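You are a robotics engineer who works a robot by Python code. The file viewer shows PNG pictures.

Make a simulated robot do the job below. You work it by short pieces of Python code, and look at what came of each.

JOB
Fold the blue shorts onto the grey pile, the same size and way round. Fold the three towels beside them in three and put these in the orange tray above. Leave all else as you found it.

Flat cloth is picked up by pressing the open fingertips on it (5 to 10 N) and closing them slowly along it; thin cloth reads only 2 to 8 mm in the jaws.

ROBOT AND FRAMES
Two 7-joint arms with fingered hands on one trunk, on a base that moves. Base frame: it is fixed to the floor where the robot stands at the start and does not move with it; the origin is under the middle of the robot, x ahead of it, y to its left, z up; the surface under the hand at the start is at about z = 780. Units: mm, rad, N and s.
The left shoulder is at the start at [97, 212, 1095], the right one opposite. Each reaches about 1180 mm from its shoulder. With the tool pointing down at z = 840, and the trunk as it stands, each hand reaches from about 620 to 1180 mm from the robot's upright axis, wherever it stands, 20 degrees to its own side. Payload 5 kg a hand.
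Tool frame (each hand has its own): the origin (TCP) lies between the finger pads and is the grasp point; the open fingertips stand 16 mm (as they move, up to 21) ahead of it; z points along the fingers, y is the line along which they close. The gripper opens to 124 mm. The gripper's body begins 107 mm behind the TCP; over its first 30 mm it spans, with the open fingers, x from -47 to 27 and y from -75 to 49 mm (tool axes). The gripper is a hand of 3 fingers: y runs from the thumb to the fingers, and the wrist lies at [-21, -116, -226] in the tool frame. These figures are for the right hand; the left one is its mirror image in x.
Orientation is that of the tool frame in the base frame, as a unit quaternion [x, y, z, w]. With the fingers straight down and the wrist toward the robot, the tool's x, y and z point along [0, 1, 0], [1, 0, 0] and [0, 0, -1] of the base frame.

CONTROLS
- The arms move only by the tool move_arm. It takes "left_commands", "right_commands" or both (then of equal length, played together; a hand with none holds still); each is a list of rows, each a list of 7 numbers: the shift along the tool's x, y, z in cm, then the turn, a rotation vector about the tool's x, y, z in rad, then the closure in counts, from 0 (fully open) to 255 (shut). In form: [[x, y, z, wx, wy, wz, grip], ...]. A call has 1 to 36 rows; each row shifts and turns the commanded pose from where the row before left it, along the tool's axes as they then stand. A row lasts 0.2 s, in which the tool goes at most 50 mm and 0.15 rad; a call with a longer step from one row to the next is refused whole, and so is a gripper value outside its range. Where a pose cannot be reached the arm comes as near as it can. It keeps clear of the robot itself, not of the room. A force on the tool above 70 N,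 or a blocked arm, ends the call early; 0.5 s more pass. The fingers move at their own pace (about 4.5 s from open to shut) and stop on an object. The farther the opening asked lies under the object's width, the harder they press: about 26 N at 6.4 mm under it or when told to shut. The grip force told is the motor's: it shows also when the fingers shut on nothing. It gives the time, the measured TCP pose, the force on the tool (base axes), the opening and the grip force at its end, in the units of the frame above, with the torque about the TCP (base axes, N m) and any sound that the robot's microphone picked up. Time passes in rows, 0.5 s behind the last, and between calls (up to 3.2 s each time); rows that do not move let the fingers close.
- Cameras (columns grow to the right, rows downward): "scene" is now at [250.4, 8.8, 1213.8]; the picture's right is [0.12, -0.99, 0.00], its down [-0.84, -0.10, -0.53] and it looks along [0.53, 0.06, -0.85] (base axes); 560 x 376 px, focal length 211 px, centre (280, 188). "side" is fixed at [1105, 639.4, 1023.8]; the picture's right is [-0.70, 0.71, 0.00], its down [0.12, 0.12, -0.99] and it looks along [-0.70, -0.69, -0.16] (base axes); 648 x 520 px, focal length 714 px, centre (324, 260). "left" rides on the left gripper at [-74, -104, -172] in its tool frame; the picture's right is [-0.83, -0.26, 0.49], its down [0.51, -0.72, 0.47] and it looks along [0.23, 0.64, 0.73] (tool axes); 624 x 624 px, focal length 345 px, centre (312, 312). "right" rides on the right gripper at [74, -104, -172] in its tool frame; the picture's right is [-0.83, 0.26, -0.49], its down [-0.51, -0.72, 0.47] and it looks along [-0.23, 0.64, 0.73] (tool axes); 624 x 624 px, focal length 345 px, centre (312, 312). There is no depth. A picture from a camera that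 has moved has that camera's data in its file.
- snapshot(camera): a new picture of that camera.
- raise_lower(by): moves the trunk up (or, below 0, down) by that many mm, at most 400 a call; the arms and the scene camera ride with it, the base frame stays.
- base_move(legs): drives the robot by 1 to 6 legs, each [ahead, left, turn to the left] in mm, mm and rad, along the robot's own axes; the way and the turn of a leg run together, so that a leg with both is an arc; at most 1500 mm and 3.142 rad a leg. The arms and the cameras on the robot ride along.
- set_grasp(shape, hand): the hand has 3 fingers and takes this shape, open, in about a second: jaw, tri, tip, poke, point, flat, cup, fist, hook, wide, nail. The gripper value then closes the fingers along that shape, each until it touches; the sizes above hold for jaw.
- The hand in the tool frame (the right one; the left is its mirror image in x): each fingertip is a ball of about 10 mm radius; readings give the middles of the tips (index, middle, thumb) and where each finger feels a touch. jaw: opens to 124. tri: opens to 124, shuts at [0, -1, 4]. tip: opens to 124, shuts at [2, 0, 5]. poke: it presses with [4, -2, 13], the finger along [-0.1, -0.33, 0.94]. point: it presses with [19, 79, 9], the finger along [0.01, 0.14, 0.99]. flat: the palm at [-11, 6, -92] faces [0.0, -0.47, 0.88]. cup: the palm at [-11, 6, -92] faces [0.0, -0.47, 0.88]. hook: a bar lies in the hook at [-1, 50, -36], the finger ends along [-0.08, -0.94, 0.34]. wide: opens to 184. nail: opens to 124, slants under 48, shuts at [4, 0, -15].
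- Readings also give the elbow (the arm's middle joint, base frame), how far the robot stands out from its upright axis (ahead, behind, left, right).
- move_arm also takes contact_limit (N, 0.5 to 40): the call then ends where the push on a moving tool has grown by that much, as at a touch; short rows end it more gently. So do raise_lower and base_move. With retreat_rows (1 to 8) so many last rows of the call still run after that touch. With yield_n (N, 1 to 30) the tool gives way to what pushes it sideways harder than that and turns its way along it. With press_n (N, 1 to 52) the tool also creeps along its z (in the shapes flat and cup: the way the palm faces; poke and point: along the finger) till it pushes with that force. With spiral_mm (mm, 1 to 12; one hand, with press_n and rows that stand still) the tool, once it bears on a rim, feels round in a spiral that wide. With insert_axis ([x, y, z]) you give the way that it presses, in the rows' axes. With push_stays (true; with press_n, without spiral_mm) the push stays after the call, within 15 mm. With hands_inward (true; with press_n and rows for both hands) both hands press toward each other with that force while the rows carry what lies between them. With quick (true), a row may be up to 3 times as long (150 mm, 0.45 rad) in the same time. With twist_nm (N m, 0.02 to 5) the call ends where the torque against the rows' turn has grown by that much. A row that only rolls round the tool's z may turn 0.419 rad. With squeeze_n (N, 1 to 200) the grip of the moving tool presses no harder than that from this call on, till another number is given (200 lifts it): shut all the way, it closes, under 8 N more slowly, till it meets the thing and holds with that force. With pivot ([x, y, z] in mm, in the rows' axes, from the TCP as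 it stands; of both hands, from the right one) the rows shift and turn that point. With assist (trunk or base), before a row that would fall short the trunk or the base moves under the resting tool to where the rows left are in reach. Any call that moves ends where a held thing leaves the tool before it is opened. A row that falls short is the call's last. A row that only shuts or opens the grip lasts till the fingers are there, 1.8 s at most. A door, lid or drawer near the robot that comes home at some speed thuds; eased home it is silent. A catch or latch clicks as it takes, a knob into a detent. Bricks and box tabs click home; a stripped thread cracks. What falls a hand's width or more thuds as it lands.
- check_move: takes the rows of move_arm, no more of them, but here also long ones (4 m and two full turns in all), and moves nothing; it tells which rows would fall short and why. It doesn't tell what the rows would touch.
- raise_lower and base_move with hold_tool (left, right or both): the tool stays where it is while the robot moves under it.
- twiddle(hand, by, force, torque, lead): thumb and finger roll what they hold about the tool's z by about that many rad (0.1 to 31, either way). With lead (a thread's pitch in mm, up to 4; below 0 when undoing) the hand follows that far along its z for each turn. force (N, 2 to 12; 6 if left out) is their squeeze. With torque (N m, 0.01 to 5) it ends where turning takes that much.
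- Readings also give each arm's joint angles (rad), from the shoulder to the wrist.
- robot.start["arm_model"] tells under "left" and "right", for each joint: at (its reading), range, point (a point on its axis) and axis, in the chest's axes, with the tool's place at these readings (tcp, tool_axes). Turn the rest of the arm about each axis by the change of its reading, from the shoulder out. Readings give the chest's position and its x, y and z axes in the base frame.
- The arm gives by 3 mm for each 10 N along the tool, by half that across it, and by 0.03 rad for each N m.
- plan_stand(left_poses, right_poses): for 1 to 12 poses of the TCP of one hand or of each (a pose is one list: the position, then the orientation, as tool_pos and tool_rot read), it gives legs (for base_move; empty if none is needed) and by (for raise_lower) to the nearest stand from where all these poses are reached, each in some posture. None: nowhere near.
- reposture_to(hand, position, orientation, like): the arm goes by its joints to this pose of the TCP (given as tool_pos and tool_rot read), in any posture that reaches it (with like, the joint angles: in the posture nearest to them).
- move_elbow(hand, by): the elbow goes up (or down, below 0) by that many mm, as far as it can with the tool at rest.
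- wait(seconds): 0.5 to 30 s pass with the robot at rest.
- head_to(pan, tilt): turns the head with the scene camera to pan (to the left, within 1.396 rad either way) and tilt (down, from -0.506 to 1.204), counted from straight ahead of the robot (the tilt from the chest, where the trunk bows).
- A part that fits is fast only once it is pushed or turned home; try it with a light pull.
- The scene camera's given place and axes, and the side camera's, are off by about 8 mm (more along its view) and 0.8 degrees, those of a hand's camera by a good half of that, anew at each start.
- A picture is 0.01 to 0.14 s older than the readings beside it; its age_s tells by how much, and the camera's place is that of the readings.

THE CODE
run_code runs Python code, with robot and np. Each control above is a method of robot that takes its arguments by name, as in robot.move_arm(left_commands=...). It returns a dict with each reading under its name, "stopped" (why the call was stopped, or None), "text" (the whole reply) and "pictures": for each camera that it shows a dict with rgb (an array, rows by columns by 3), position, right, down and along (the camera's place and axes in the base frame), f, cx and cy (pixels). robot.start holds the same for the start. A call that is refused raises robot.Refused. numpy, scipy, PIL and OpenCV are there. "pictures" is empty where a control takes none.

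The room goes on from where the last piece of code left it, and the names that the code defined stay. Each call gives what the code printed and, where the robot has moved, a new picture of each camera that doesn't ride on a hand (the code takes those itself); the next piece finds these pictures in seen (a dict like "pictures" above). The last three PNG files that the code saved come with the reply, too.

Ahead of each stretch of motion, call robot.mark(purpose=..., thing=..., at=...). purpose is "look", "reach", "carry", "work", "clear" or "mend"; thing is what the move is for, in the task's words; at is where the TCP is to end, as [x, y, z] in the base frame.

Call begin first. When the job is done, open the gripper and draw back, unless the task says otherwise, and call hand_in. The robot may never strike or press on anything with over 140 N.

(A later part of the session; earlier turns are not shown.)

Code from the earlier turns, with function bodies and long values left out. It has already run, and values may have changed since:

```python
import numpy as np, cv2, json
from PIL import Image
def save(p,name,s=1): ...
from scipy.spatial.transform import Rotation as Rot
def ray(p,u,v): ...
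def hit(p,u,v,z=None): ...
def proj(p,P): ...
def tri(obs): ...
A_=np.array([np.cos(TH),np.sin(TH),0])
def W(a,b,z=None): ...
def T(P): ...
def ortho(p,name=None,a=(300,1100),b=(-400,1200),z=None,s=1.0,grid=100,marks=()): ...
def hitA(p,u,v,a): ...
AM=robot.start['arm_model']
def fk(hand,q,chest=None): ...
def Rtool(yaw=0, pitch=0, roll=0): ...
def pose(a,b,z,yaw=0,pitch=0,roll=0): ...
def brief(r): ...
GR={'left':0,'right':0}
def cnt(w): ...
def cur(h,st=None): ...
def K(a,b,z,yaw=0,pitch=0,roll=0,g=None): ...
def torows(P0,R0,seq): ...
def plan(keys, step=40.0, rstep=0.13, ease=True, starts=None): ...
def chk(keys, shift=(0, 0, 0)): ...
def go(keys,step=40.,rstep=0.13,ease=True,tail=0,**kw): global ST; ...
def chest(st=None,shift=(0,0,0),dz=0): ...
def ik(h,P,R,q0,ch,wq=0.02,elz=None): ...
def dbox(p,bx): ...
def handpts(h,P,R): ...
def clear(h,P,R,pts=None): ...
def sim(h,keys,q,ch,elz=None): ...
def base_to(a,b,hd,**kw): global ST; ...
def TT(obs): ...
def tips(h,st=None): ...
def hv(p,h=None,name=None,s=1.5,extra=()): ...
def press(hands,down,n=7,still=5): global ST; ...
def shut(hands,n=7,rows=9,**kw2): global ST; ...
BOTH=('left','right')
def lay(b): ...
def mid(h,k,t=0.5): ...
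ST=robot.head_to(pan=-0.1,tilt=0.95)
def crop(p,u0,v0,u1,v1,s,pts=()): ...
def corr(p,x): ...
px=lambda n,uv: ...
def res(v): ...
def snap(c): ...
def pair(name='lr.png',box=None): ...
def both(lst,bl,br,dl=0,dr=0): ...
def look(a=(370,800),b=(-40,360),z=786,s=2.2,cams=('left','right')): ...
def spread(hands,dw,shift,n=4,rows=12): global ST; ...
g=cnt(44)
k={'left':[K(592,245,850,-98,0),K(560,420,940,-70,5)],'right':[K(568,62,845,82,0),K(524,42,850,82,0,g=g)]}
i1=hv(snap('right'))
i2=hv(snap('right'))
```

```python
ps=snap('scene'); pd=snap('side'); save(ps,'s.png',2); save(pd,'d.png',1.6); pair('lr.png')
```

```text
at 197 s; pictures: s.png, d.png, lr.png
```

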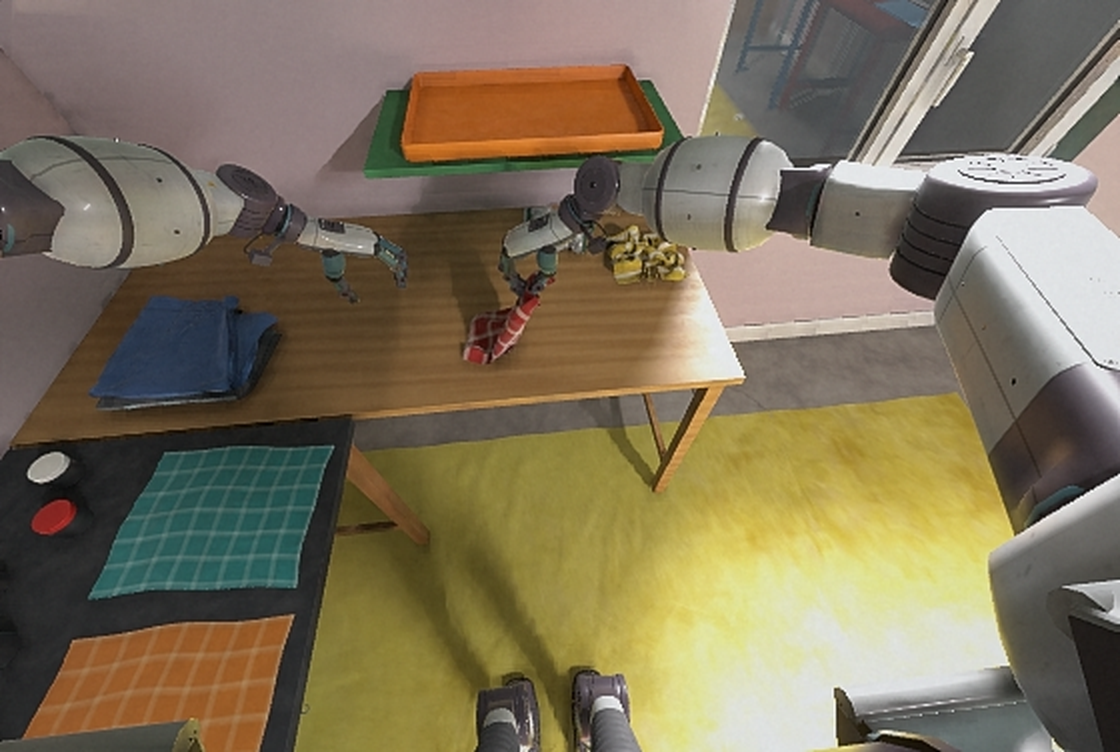

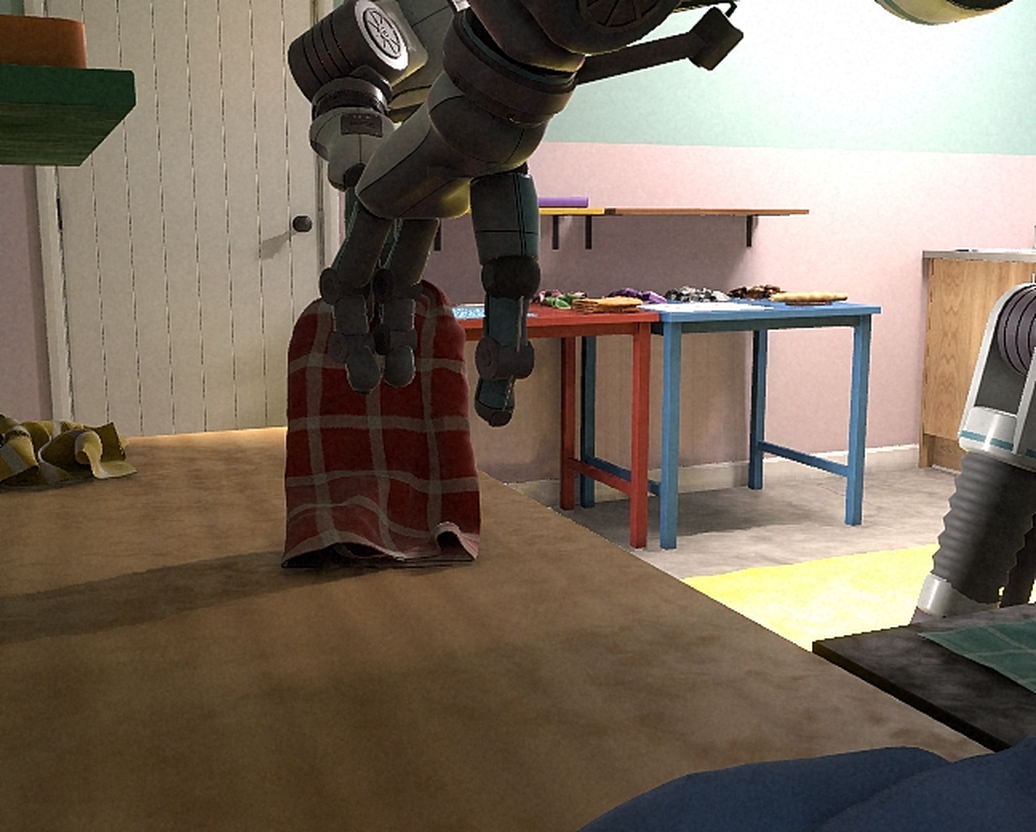

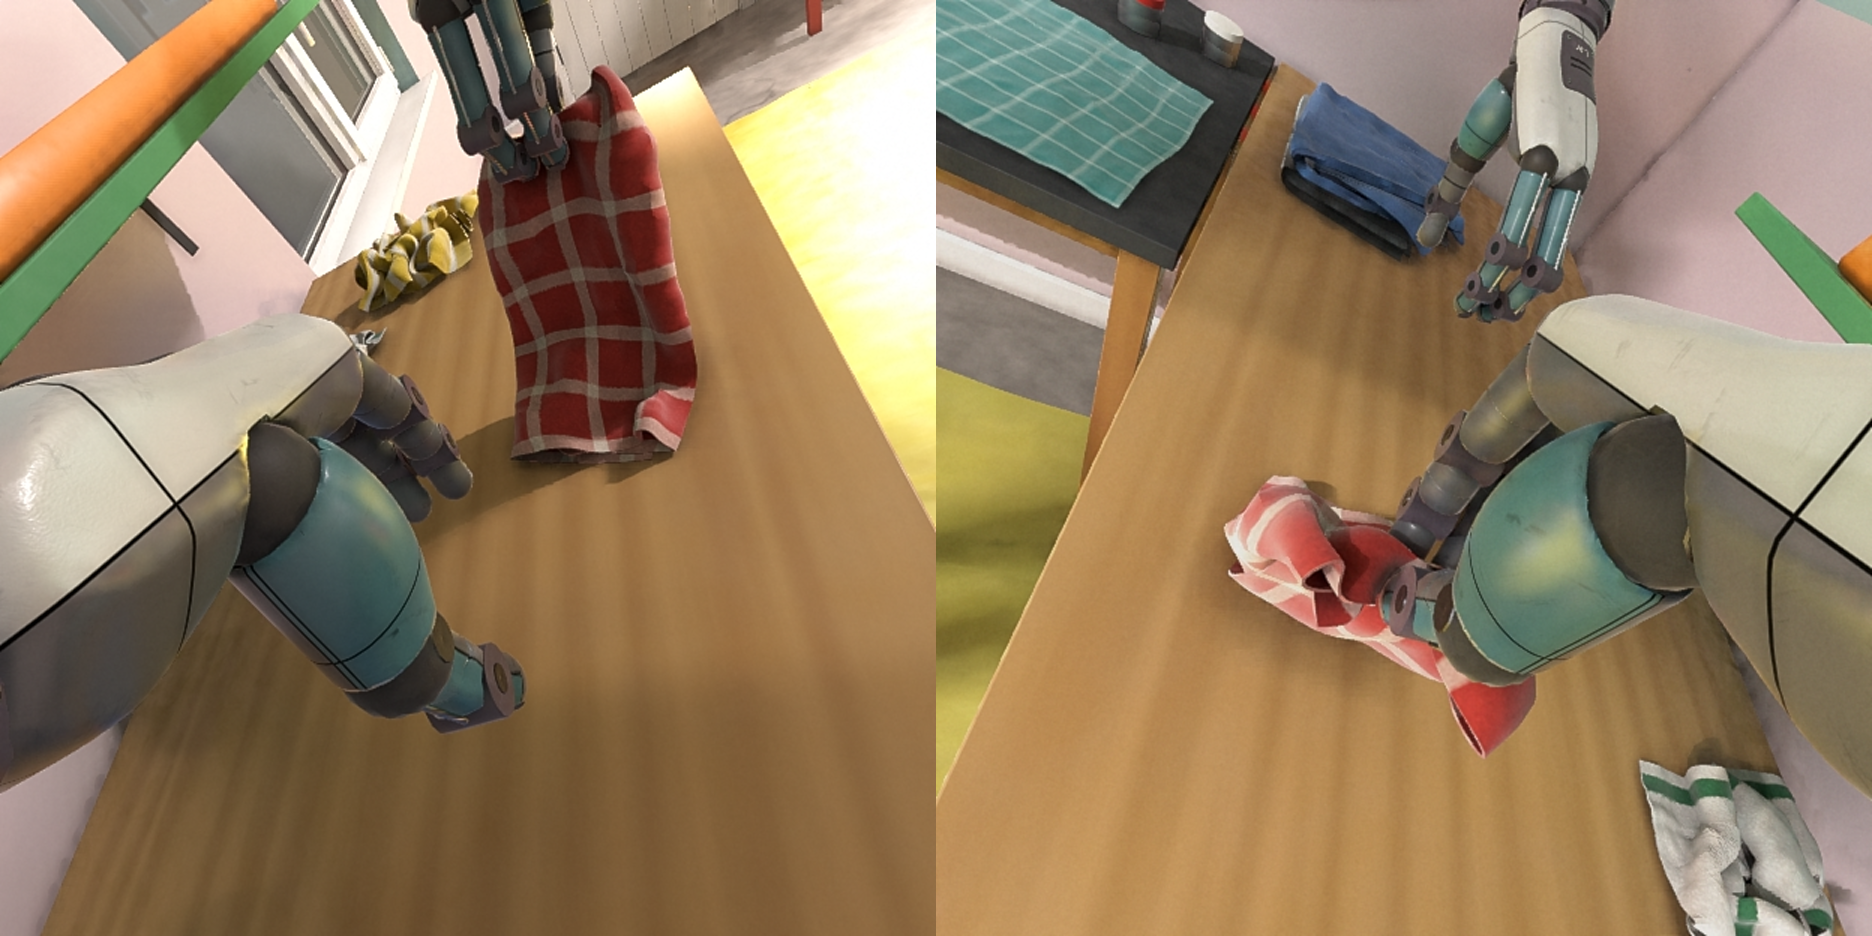

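```python
print(AM['left']['range'], AM['right']['range'])
print(ST['text'])
kr=[K(515,112,1060,60,10),K(530,60,1250,25,28),K(560,0,1400,0,40)]
kl=[K(500,415,960,-55,0),K(430,410,990,-30,5),K(400,400,1000,-10,10)]
qr=sim('right',kr,ST['right_joint angles'],chest())
ql=sim('left',kl,ST['left_joint angles'],chest())
print(chk({'right':kr,'left':kl}))
sh=(170,-90,0)
kp=[K(730,-90,1400,0,40),K(900,-89,1395,0,40),K(1025,-89,1365,0,40),K(930,-89,1240,0,32),K(825,-89,1125,0,18)]
sim('right',kp,qr,chest(shift=sh))
```

```text
[[-1.15192, 2.96706], [-0.40143, 2.56563], [-2.56563, 2.56563], [0.03491, 2.51327], [-2.86234, 2.86234], [-2.00713, 2.00713], [-3.00197, 3.00197]] [[-1.15192, 2.96706], [-0.40143, 2.56563], [-2.56563, 2.56563], [0.03491, 2.51327], [-2.86234, 2.86234], [-2.00713, 2.00713], [-3.00197, 3.00197]]
t: 197.1
left_tool_pos: [681.5, 164.6, 936.8]
left_tool_rot: [0.999, -0.029, -0.003, 0.043]
left_contact_force: [0.0, 0.2, -0.3]
left_ft_torque: [-0.05, 0.0, 0.0]
left_gripper_width: 73.6
left_finger_force: 0.0
left_shape: jaw
left_fingertips: [[-9.1, 46.9, 4.4], [16.4, 48.3, 5.1], [0.5, -49.0, 2.4]]
left_joint angles: [1.78, 0.747, -2.218, 1.154, -0.368, 0.75, 1.648]
left_elbow: [398.9, 526.0, 1368.1]
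right_tool_pos: [513.2, -100.8, 955.3]
right_tool_rot: [0.323, 0.946, 0.039, 0.013]
right_contact_force: [0.0, -0.5, -0.7]
right_ft_torque: [0.12, -0.03, 0.02]
right_gripper_width: 7.8
right_finger_force: 26.1
right_shape: jaw
right_fingertips: [[6.8, 11.4, 4.0], [-15.9, 13.8, 2.7], [0.0, -8.7, 2.1]]
right_joint angles: [1.546, 0.588, -1.714, 1.422, 1.936, -0.693, -0.74]
right_elbow: [50.0, -373.0, 1289.9]
right joints allow a turn about the tool's z of: [0.175, -2.443]
trunk travel left (down, up): [-554.0, 9.0]
robot x, y, heading: [-160.6, 207.8, -0.41]
stands out: [840.0, 260.0, 610.0, 530.0]
chest position: [-165.3, 208.8, 1374.0]
chest axes: [[0.9054, -0.3938, -0.1588], [0.3989, 0.917, 0.0], [0.1456, -0.0633, 0.9873]]
head pan, tilt: [-0.099, 0.951]
right [ 515.  112. 1060.] err 0.0 0.0 q [ 1.7   0.68 -1.76  1.63  1.67 -0.55 -0.18] elbow [ 176. -362. 1353.] clear shelf,table (144, 315)
right [ 530.   60. 1250.] err 0.0 0.0 q [ 1.57  0.84 -1.32  1.97  0.71 -0.89  0.91] elbow [ 123. -421. 1325.] clear shelf,table (233, 485)
right [ 560.   -0. 1400.] err 0.0 0.0 q [ 1.69  0.79 -1.23  1.99  0.44 -1.3   1.19] elbow [ 143. -403. 1368.] clear shelf,table (353, 528)
left [500. 415. 960.] err 0.0 0.0 q [ 2.08  0.77 -2.57  1.53 -0.4   0.38  1.99] elbow [ 133.  657. 1463.] clear shelf,table (159, 205)
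left [430. 410. 990.] err 17.6 0.137 q [ 2.17  0.99 -2.57  1.81 -1.22  0.18  3.  ] elbow [  53.  727. 1462.] clear shelf,table (209, 240)
left [ 400.  400. 1000.] err 48.5 0.381 q [ 2.14  1.1  -2.57  1.85 -1.08  0.03  3.  ] elbow [  16.  755. 1436.] clear shelf,table (237, 255)
every row is in reach
left fingertips at the last pose, as now bent (base frame): [[560.0, 177.0, 1003.0], [574.0, 197.0, 1004.0], [485.0, 236.0, 989.0]]
right fingertips at the last pose, as now bent (base frame): [[528.0, -219.0, 1405.0], [519.0, -240.0, 1406.0], [509.0, -219.0, 1393.0]]
right [ 730.  -90. 1400.] err 0.0 0.0 q [ 1.69  0.79 -1.23  1.99  0.44 -1.3   1.19] elbow [ 313. -493. 1368.] clear shelf,table (293, 528)
right [ 900.  -89. 1395.] err 0.0 0.0 q [ 1.7   0.59 -1.27  1.49  0.43 -1.01  1.07] elbow [ 369. -416. 1371.] clear shelf,table (268, 531)
right [1025.  -89. 1365.] err 0.0 0.0 q [ 1.72  0.37 -1.29  0.99  0.47 -0.73  0.94] elbow [ 412. -320. 1374.] clear shelf,table (238, 534)
right [ 930.  -89. 1240.] err 0.0 0.0 q [ 1.58  0.54 -1.32  1.36  0.43 -0.92  1.07] elbow [ 377. -395. 1315.] clear shelf,table (127, 475)
right [ 825.  -89. 1125.] err 0.0 0.0 q [ 1.49  0.65 -1.37  1.59  0.56 -1.09  1.1 ] elbow [ 347. -437. 1284.] clear shelf,table (30, 386)
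at 197 s; pictures: scene, side
```

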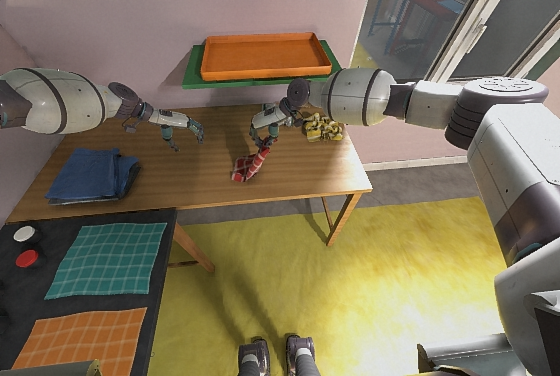

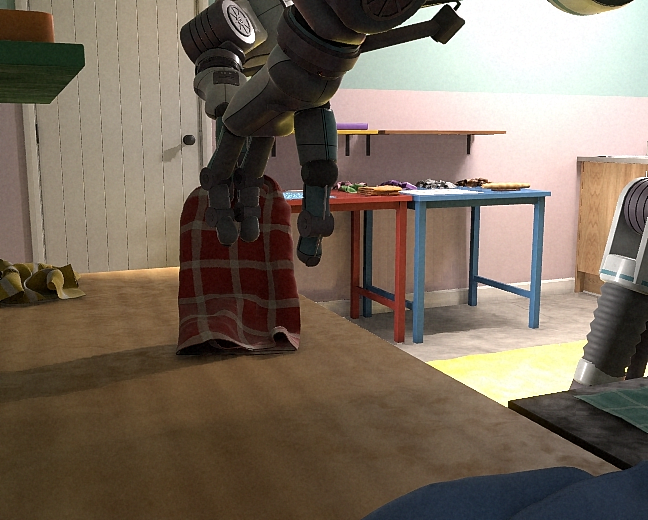

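```python
k=K(400,380,980,-10,10)
qt,e,er,pts=ik('left',k[0],k[1],np.array([0.94,0.76,-1.09,1.75,0.57,-1.08,0.8]),chest()); print(qt.round(2),e,er)
q0=np.array(ST['left_joint angles'])
for t in np.linspace(0,1,9):
    P,M,pts=fk('left',q0*(1-t)+qt*t,chest()); print(round(t,2),T(P).round(0),'elbow',T(pts[3]).round(0),clear('left',P,M,pts))
```

```text
[ 0.86  1.12 -0.99  2.13  0.53 -0.98  0.93] 0.007570852763792134 2.3874609437125997e-05
0.0 [562. 420. 937.] elbow [ 159.  641. 1368.] (111, 187)
0.12 [565. 351. 927.] elbow [ 144.  655. 1330.] (119, 187)
0.25 [567. 308. 932.] elbow [ 125.  670. 1297.] (119, 187)
0.38 [565. 289. 944.] elbow [ 102.  685. 1268.] (113, 191)
0.5 [555. 290. 955.] elbow [  75.  700. 1244.] (115, 200)
0.62 [536. 305. 963.] elbow [  47.  714. 1225.] (127, 211)
0.75 [503. 328. 969.] elbow [  16.  729. 1212.] (152, 224)
0.88 [458. 354. 974.] elbow [ -14.  742. 1205.] (190, 234)
1.0 [400. 380. 980.] elbow [ -45.  755. 1203.] (239, 235)
at 197 s; pictures: none, as the robot has not moved
```

```python
robot.mark(purpose='carry',thing='red towel to the orange tray',at=list(map(float,W(825,-89,1125))))
go({'right':[K(513,112,1060,65,9),K(530,90,1250,28,27),K(560,45,1400,0,40)]},step=38)
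k=K(390,380,980,-10,10)
ST=robot.reposture_to(hand='left',position=list(map(float,k[0])),orientation=list(map(float,Rot.from_matrix(k[1]).as_quat())),like=list(map(float,qt)))
brief(ST)
ps=snap('scene'); save(ps,'s.png',2); pair('lr.png')
```

```text
stopped None t 204.4
left T [389.4 380.9 979.9] F [0.2, -0.2, -0.4] w 74.0 ff 0.1 elbow [ -56.  757. 1200.] q [0.803, 1.129, -0.946, 2.15, 0.518, -0.984, 0.93]
right T [ 560.2   44.7 1399.5] F [-1.3, -1.4, -1.0] w 6.3 ff 25.9 elbow [ 153. -382. 1451.] q [1.937, 0.737, -1.546, 1.976, 0.473, -1.274, 1.407]
robot [-229.  128.] -0.3 chest [-235.  127. 1374.] [-554.0, 9.0] [0.9057, -0.3939, -0.1568]
at 204 s; pictures: scene, side, s.png, lr.png
```

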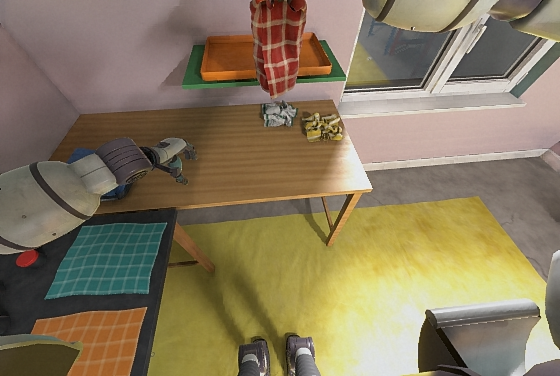

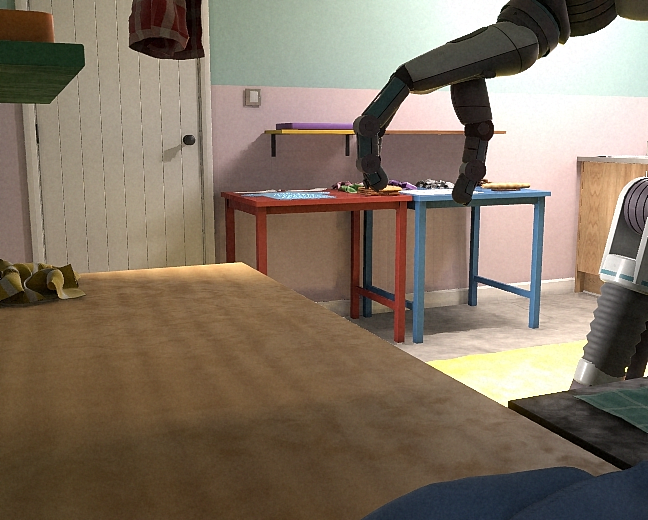

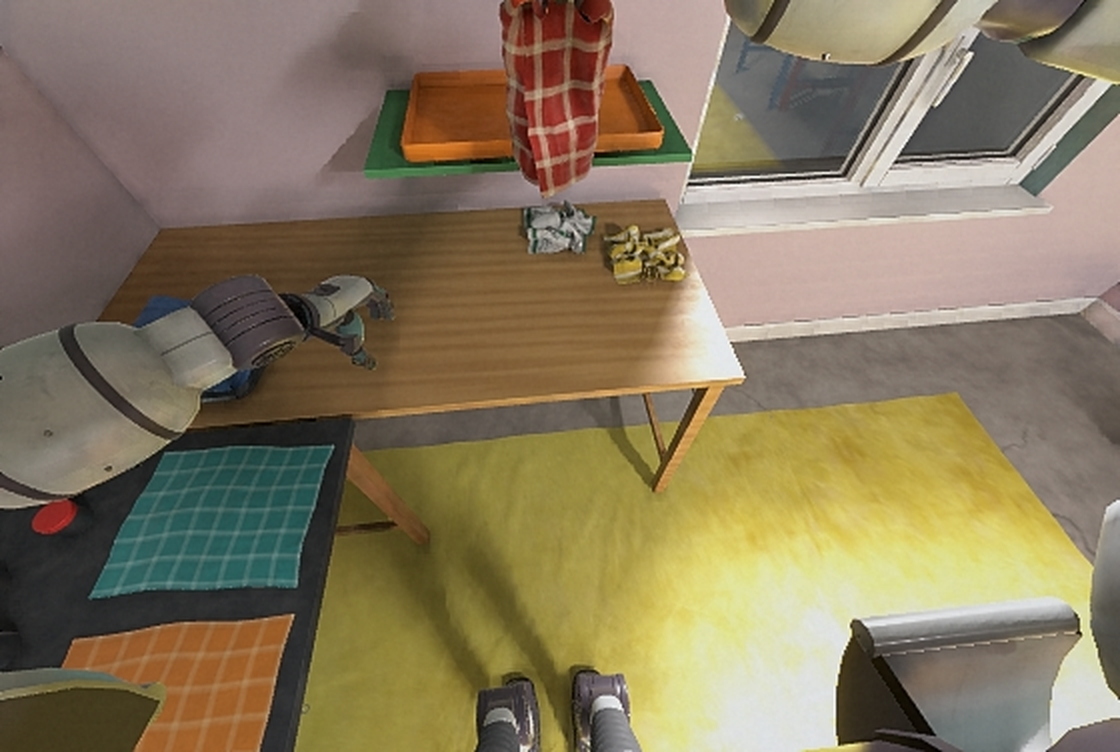

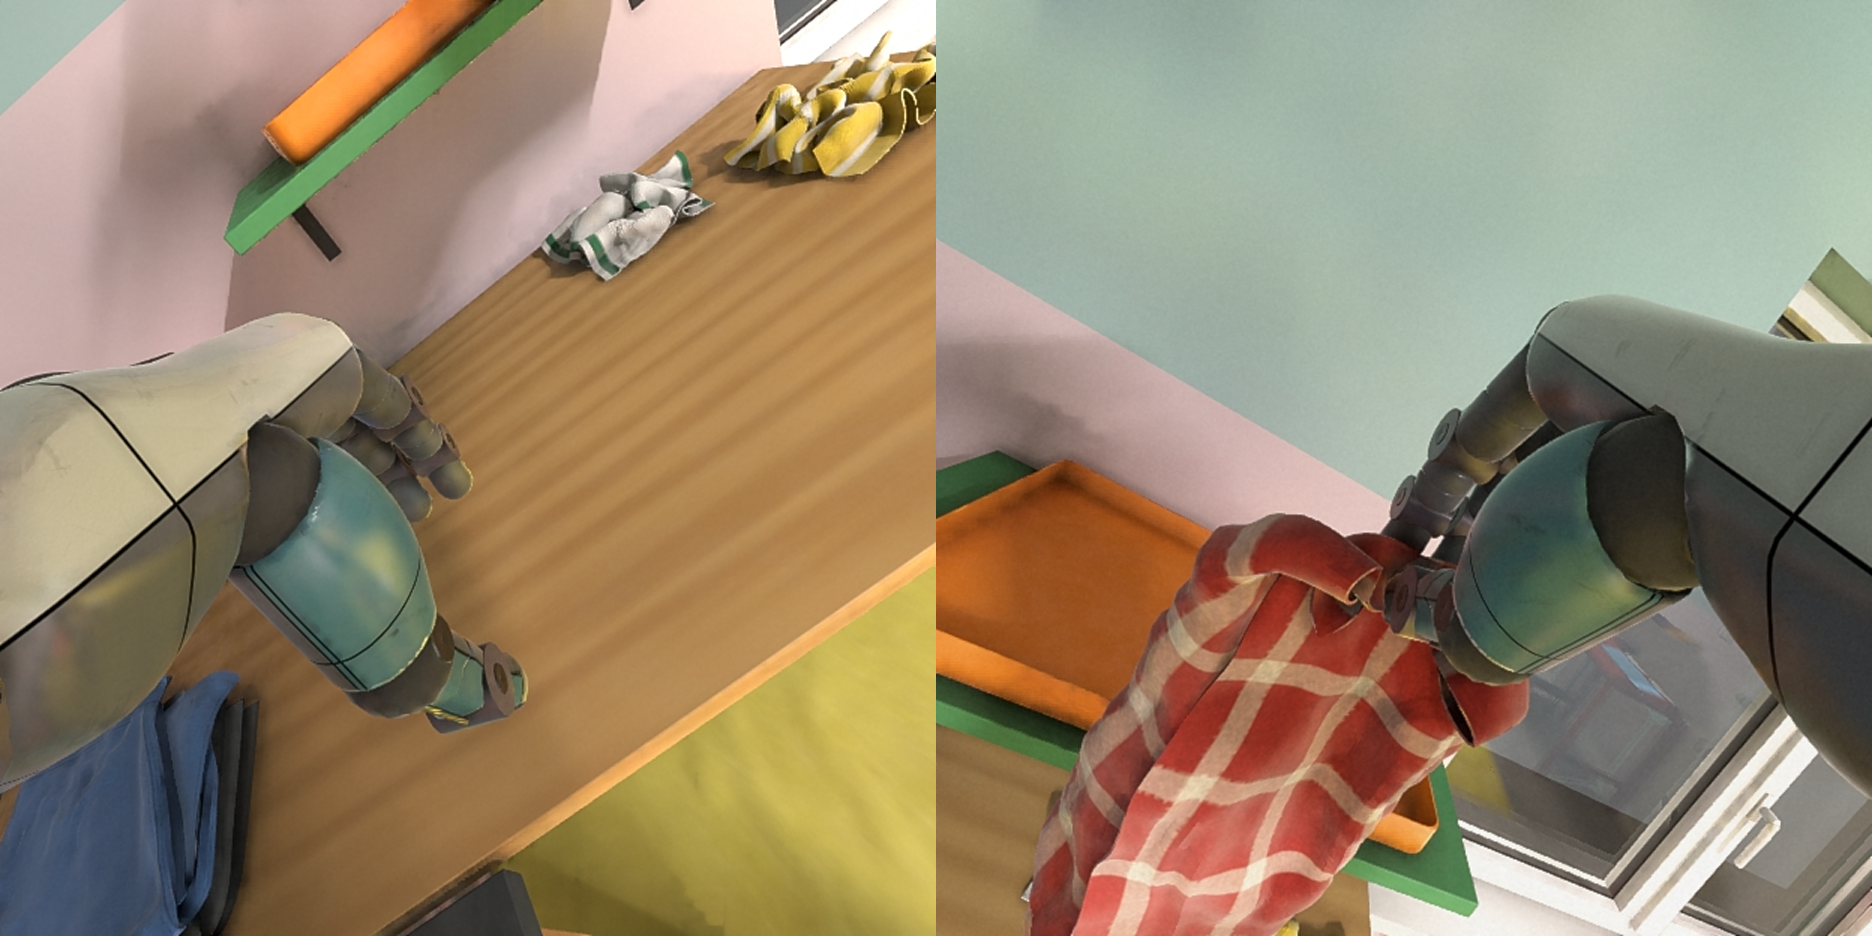

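```python
pd=snap('side'); ps=snap('scene'); pr=snap('right')
a=crop(pd,100,0,240,80,7); b=crop(ps,235,0,325,110,7)
H=max(a.shape[0],b.shape[0]); im=np.zeros((H,a.shape[1]+b.shape[1],3),np.uint8); im[:a.shape[0],:a.shape[1]]=a; im[:b.shape[0],a.shape[1]:]=b
Image.fromarray(im).save('c.png')
def ona(p,u,v,a):
    o,d=ray(p,u,v); t=(a-o@A_)/(d@A_); return T(o+d*t).round(0)
for uv in [(251,10),(306,10),(254,50),(300,60),(258,85),(273,98),(295,88)]:
    print(uv,ona(ps,*uv,565))
print(TT([(ps,273,98),(pd,203,58)]),TT([(ps,258,85),(pd,150,55)]))
```

```text
(251, 10) [ 565.  121. 1359.]
(306, 10) [ 565.  -20. 1357.]
(254, 50) [ 565.  122. 1268.]
(300, 60) [ 565.  -15. 1237.]
(258, 85) [ 565.  118. 1165.]
(273, 98) [ 565.   69. 1116.]
(295, 88) [ 565.   -6. 1149.]
(array([ 544.,   71., 1128.]), [[np.float64(0.0), np.float64(0.3)], [np.float64(-0.3), np.float64(-0.5)]]) (array([ 622.,  118., 1128.]), [[np.float64(0.2), np.float64(1.6)], [np.float64(-2.2), np.float64(-4.0)]])
at 204 s; pictures: c.png
```

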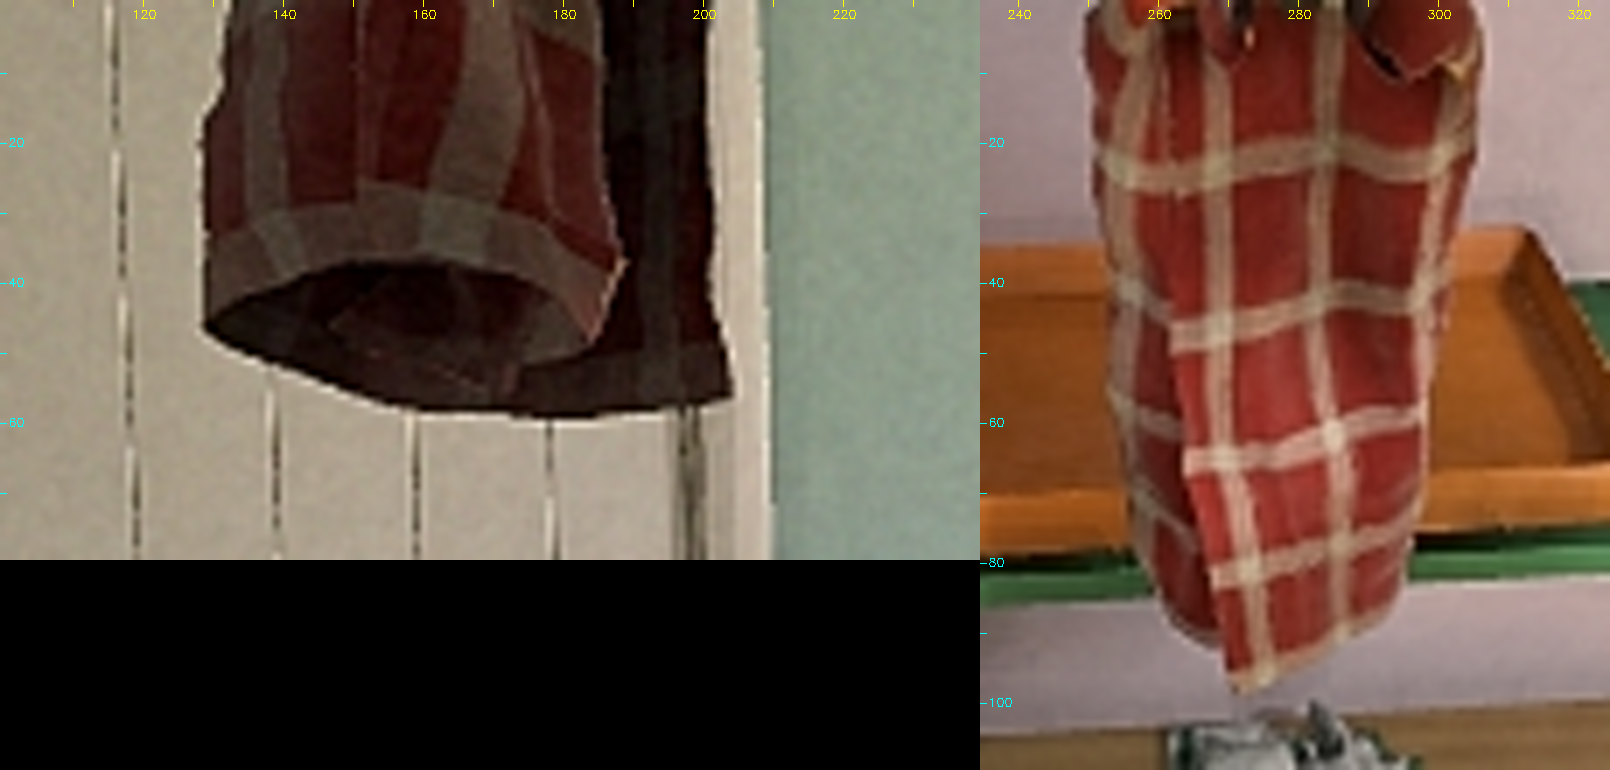

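```python
go({'right':[K(575,40,1440,0,40)]},step=30)
base_to(-60,10,0)
brief(ST)
ps=snap('scene'); save(ps,'s.png',2); pair('lr.png')
```

```text
stopped None t 208.9
left T [562.  268.7 980.2] F [0.2, -0.3, -0.2] w 74.0 ff 0.0 elbow [ 116.  642. 1198.] q [0.812, 1.126, -0.946, 2.152, 0.52, -0.995, 0.927]
right T [ 749.6  -70.5 1441.2] F [-1.9, -1.5, -0.8] w 6.3 ff 26.4 elbow [ 331. -489. 1471.] q [1.993, 0.721, -1.529, 1.909, 0.546, -1.255, 1.347]
robot [-51.  14.] 0.3 chest [ -60.   10. 1374.] [-553.0, 10.0] [0.9084, -0.3861, -0.1605]
at 209 s; pictures: scene, side, s.png, lr.png
```

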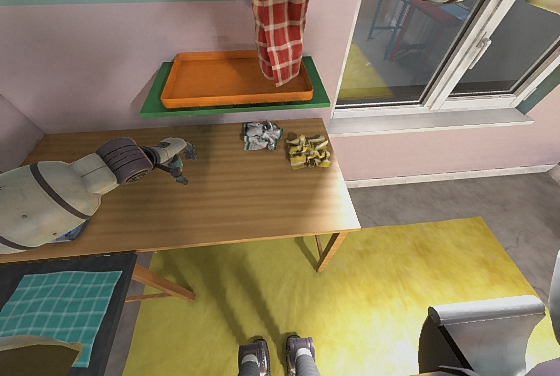

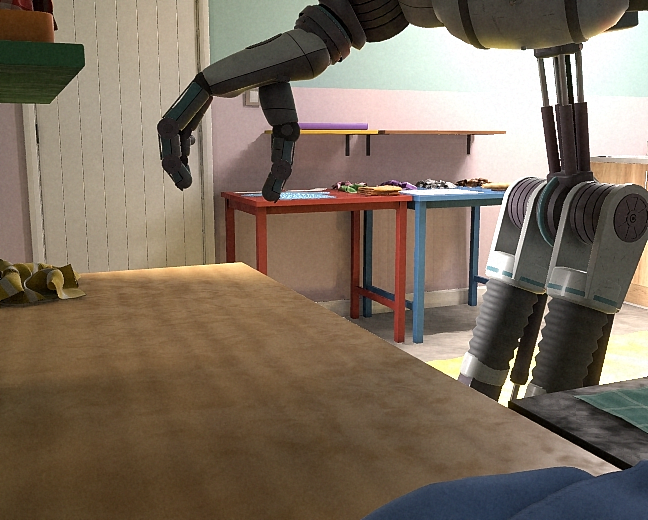

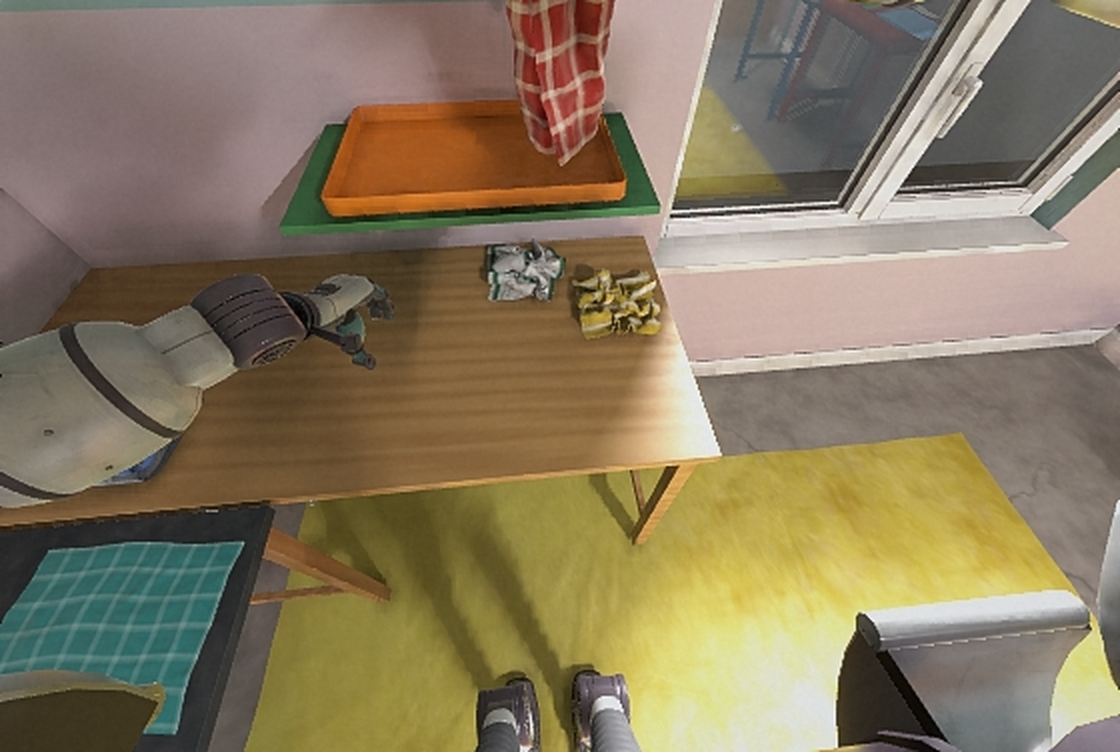

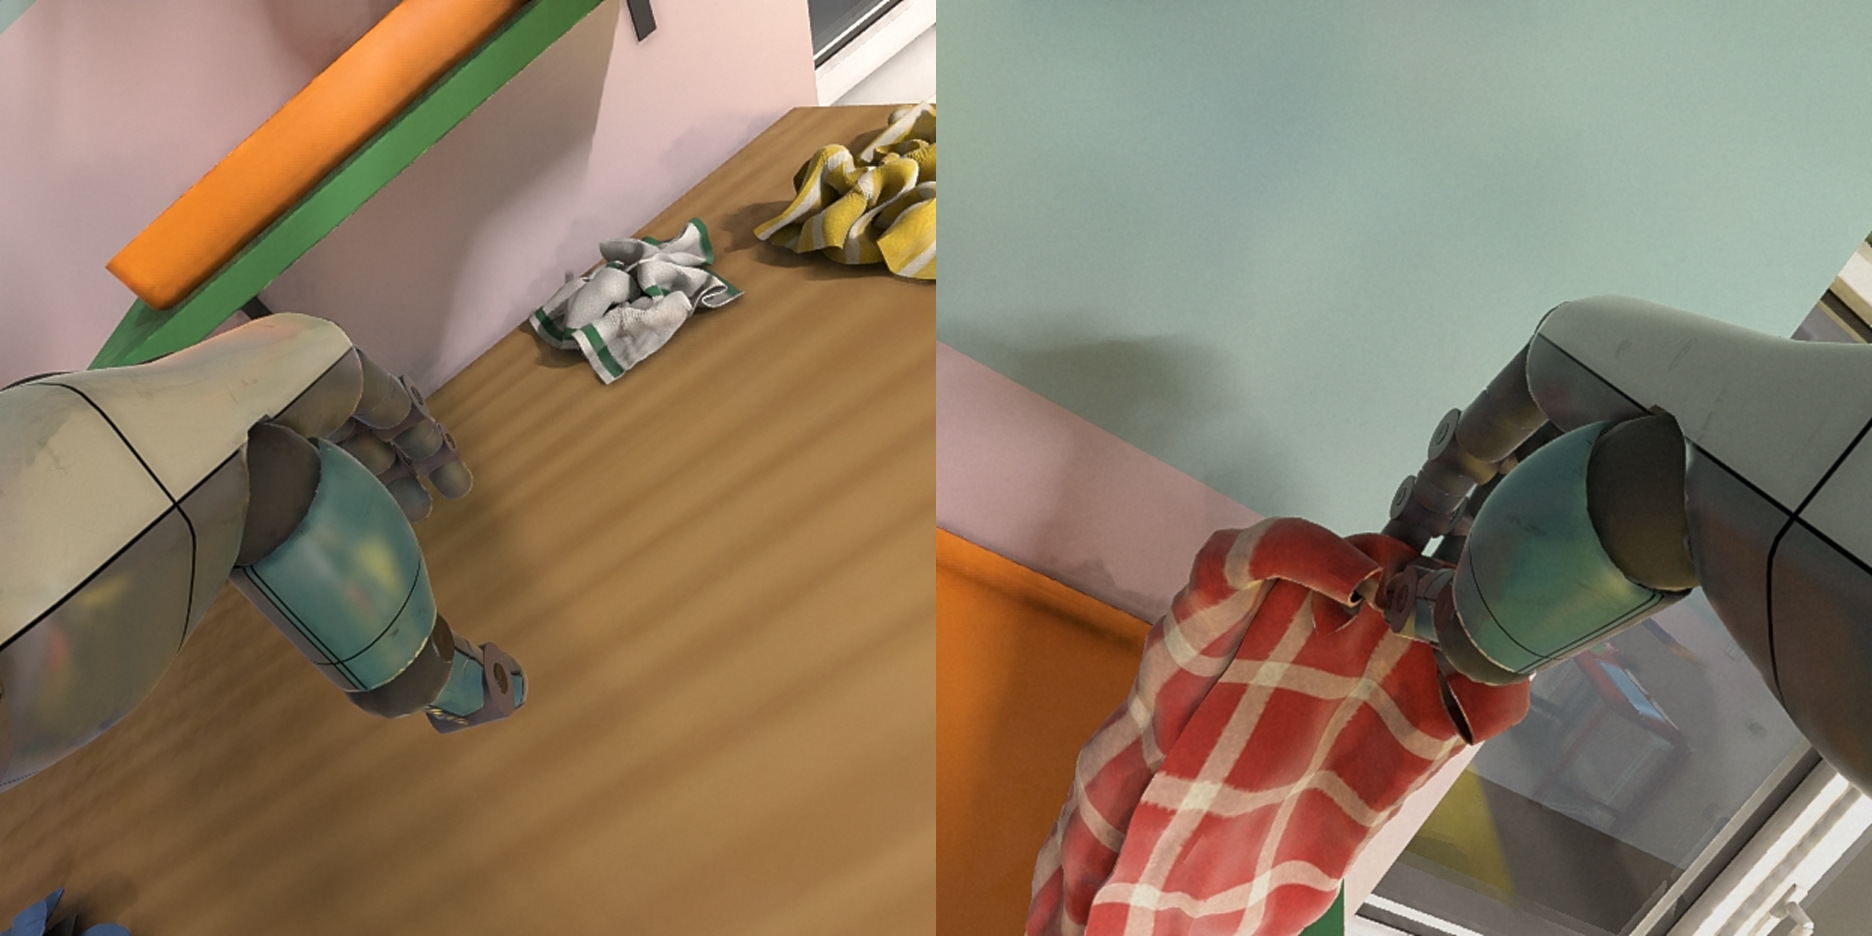

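```python
ps1=snap('scene'); PL1=snap('left')
a=ortho(ps1,None,a=(680,1160),b=(-280,440),z=1133,s=2,grid=50)
b=ortho(ps1,None,a=(680,1160),b=(-280,440),z=1104,s=2,grid=50)
Image.fromarray(np.vstack([a,b])).save('o.png')
```

```text
at 212 s; pictures: o.png
```

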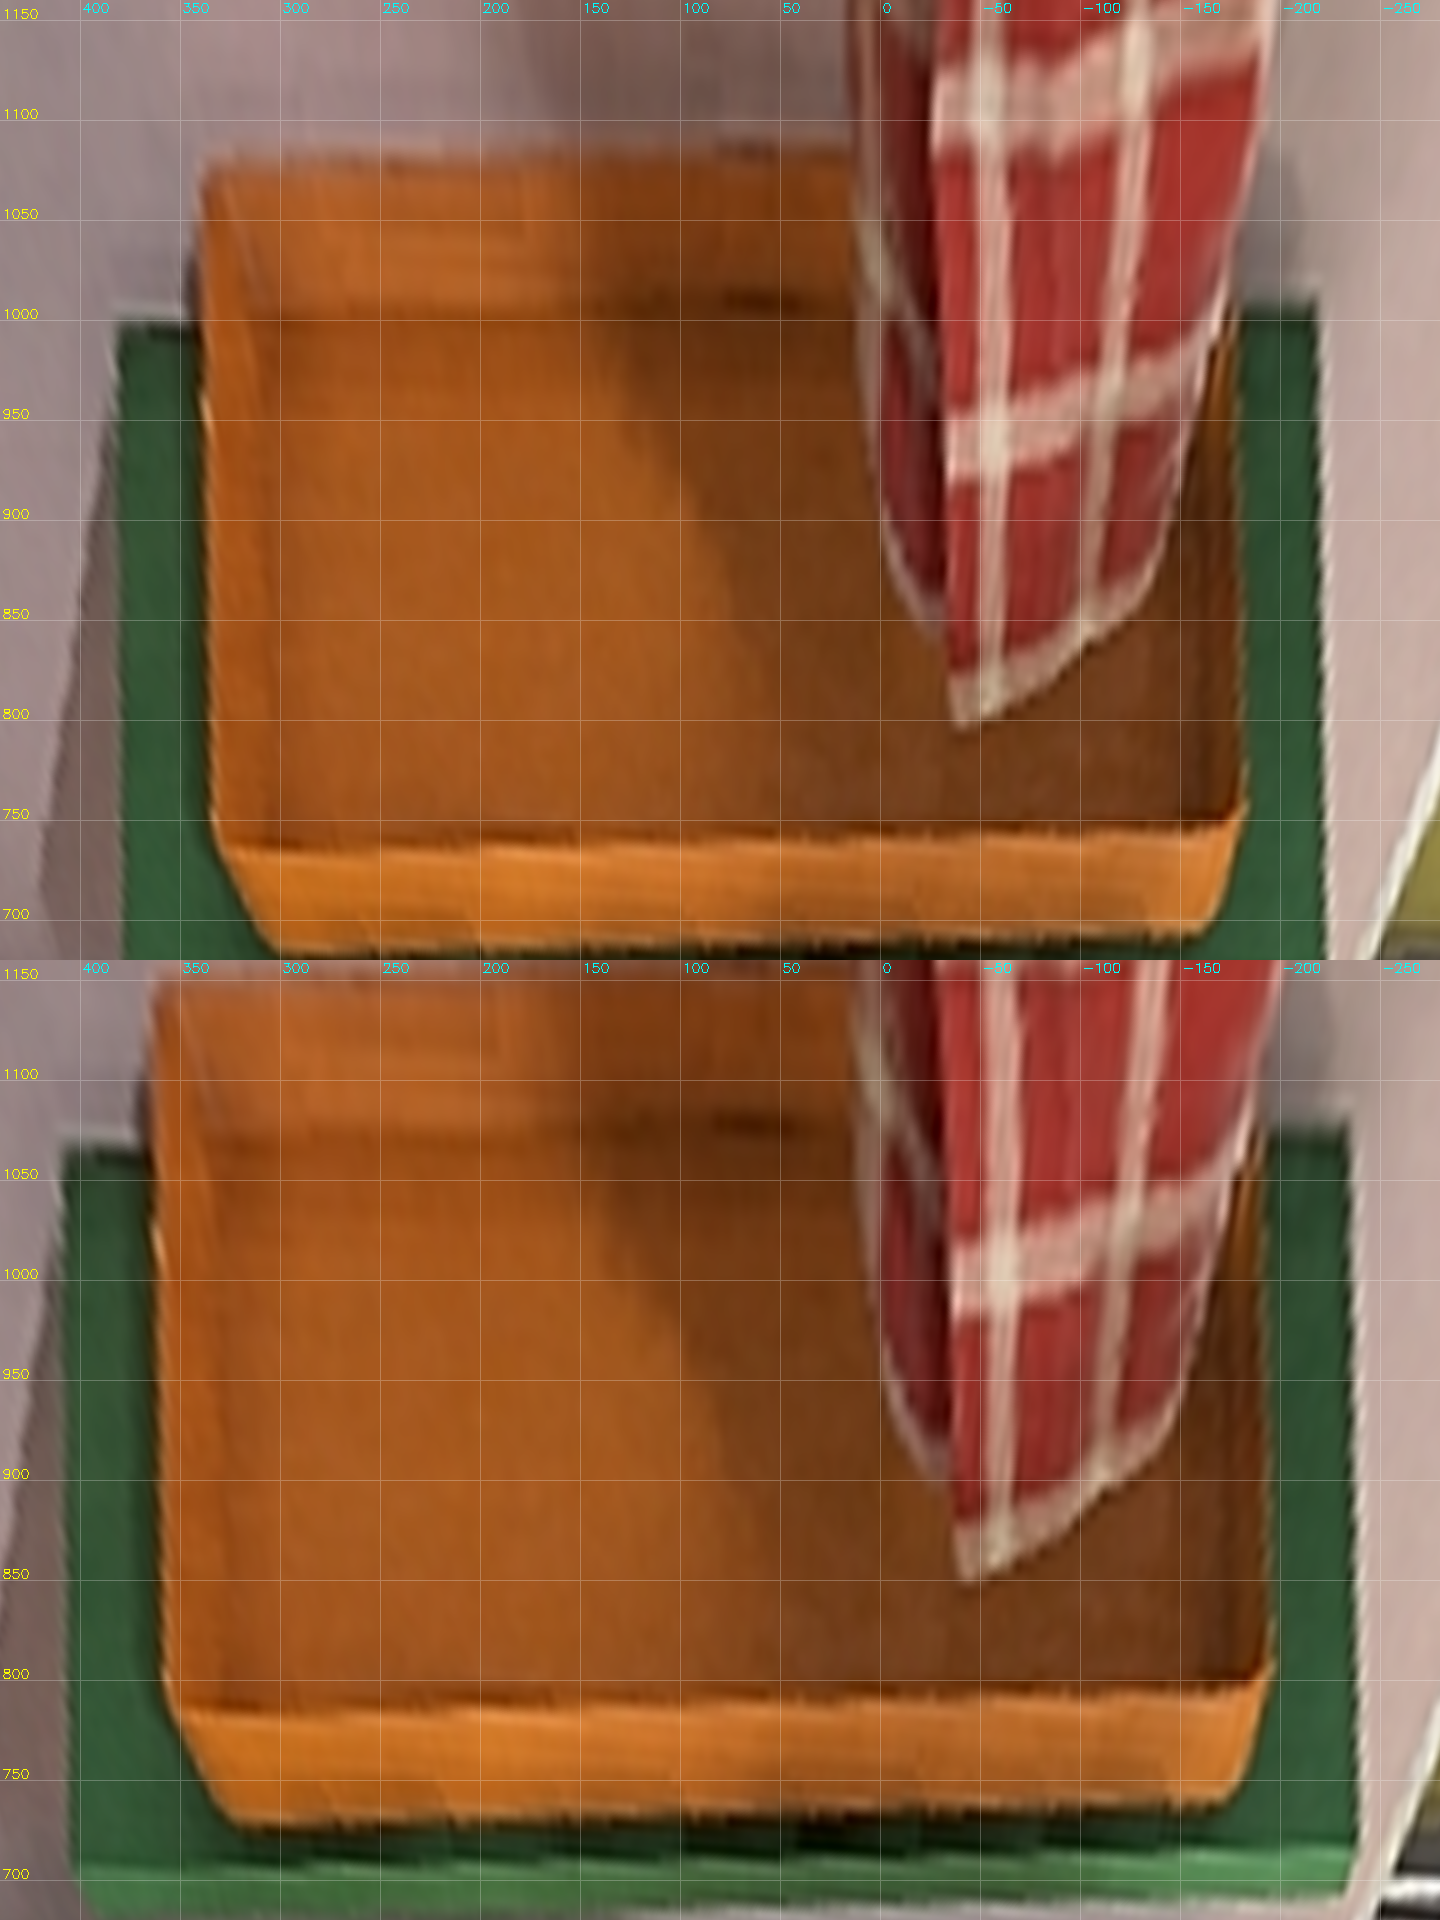

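```python
kp=[K(900,-86,1432,0,40),K(1012,-90,1412,0,40)]
print(chk({'right':kp}))
go({'right':kp},step=38)
go({'right':[K(1005,-90,1388,0,40),K(965,-91,1345,0,38),K(915,-92,1285,0,34)]},step=22)
brief(ST)
ps=snap('scene'); Image.fromarray(crop(ps,150,0,350,130,6)).save('s.png'); hv(snap('right'),None,'r.png',1.5)
```

```text
every row is in reach
right fingertips at the last pose, as now bent (base frame): [[909.0, -476.0, 1416.0], [901.0, -500.0, 1418.0], [889.0, -480.0, 1405.0]]
stopped None t 216.7
left T [561.7 269.  980.5] F [0.0, 0.1, -0.4] w 74.0 ff 0.0 elbow [ 114.  642. 1199.] q [0.81, 1.126, -0.946, 2.15, 0.52, -0.993, 0.925]
right T [ 915.2  -92.7 1285.2] F [-1.4, -1.2, -0.6] w 6.3 ff 25.9 elbow [ 381. -428. 1395.] q [1.789, 0.572, -1.583, 1.438, 0.49, -0.923, 1.271]
robot [-52.  14.] 0.3 chest [ -61.   10. 1374.] [-553.0, 10.0] [0.9087, -0.3861, -0.1586]
at 217 s; pictures: scene, side, s.png, r.png
```

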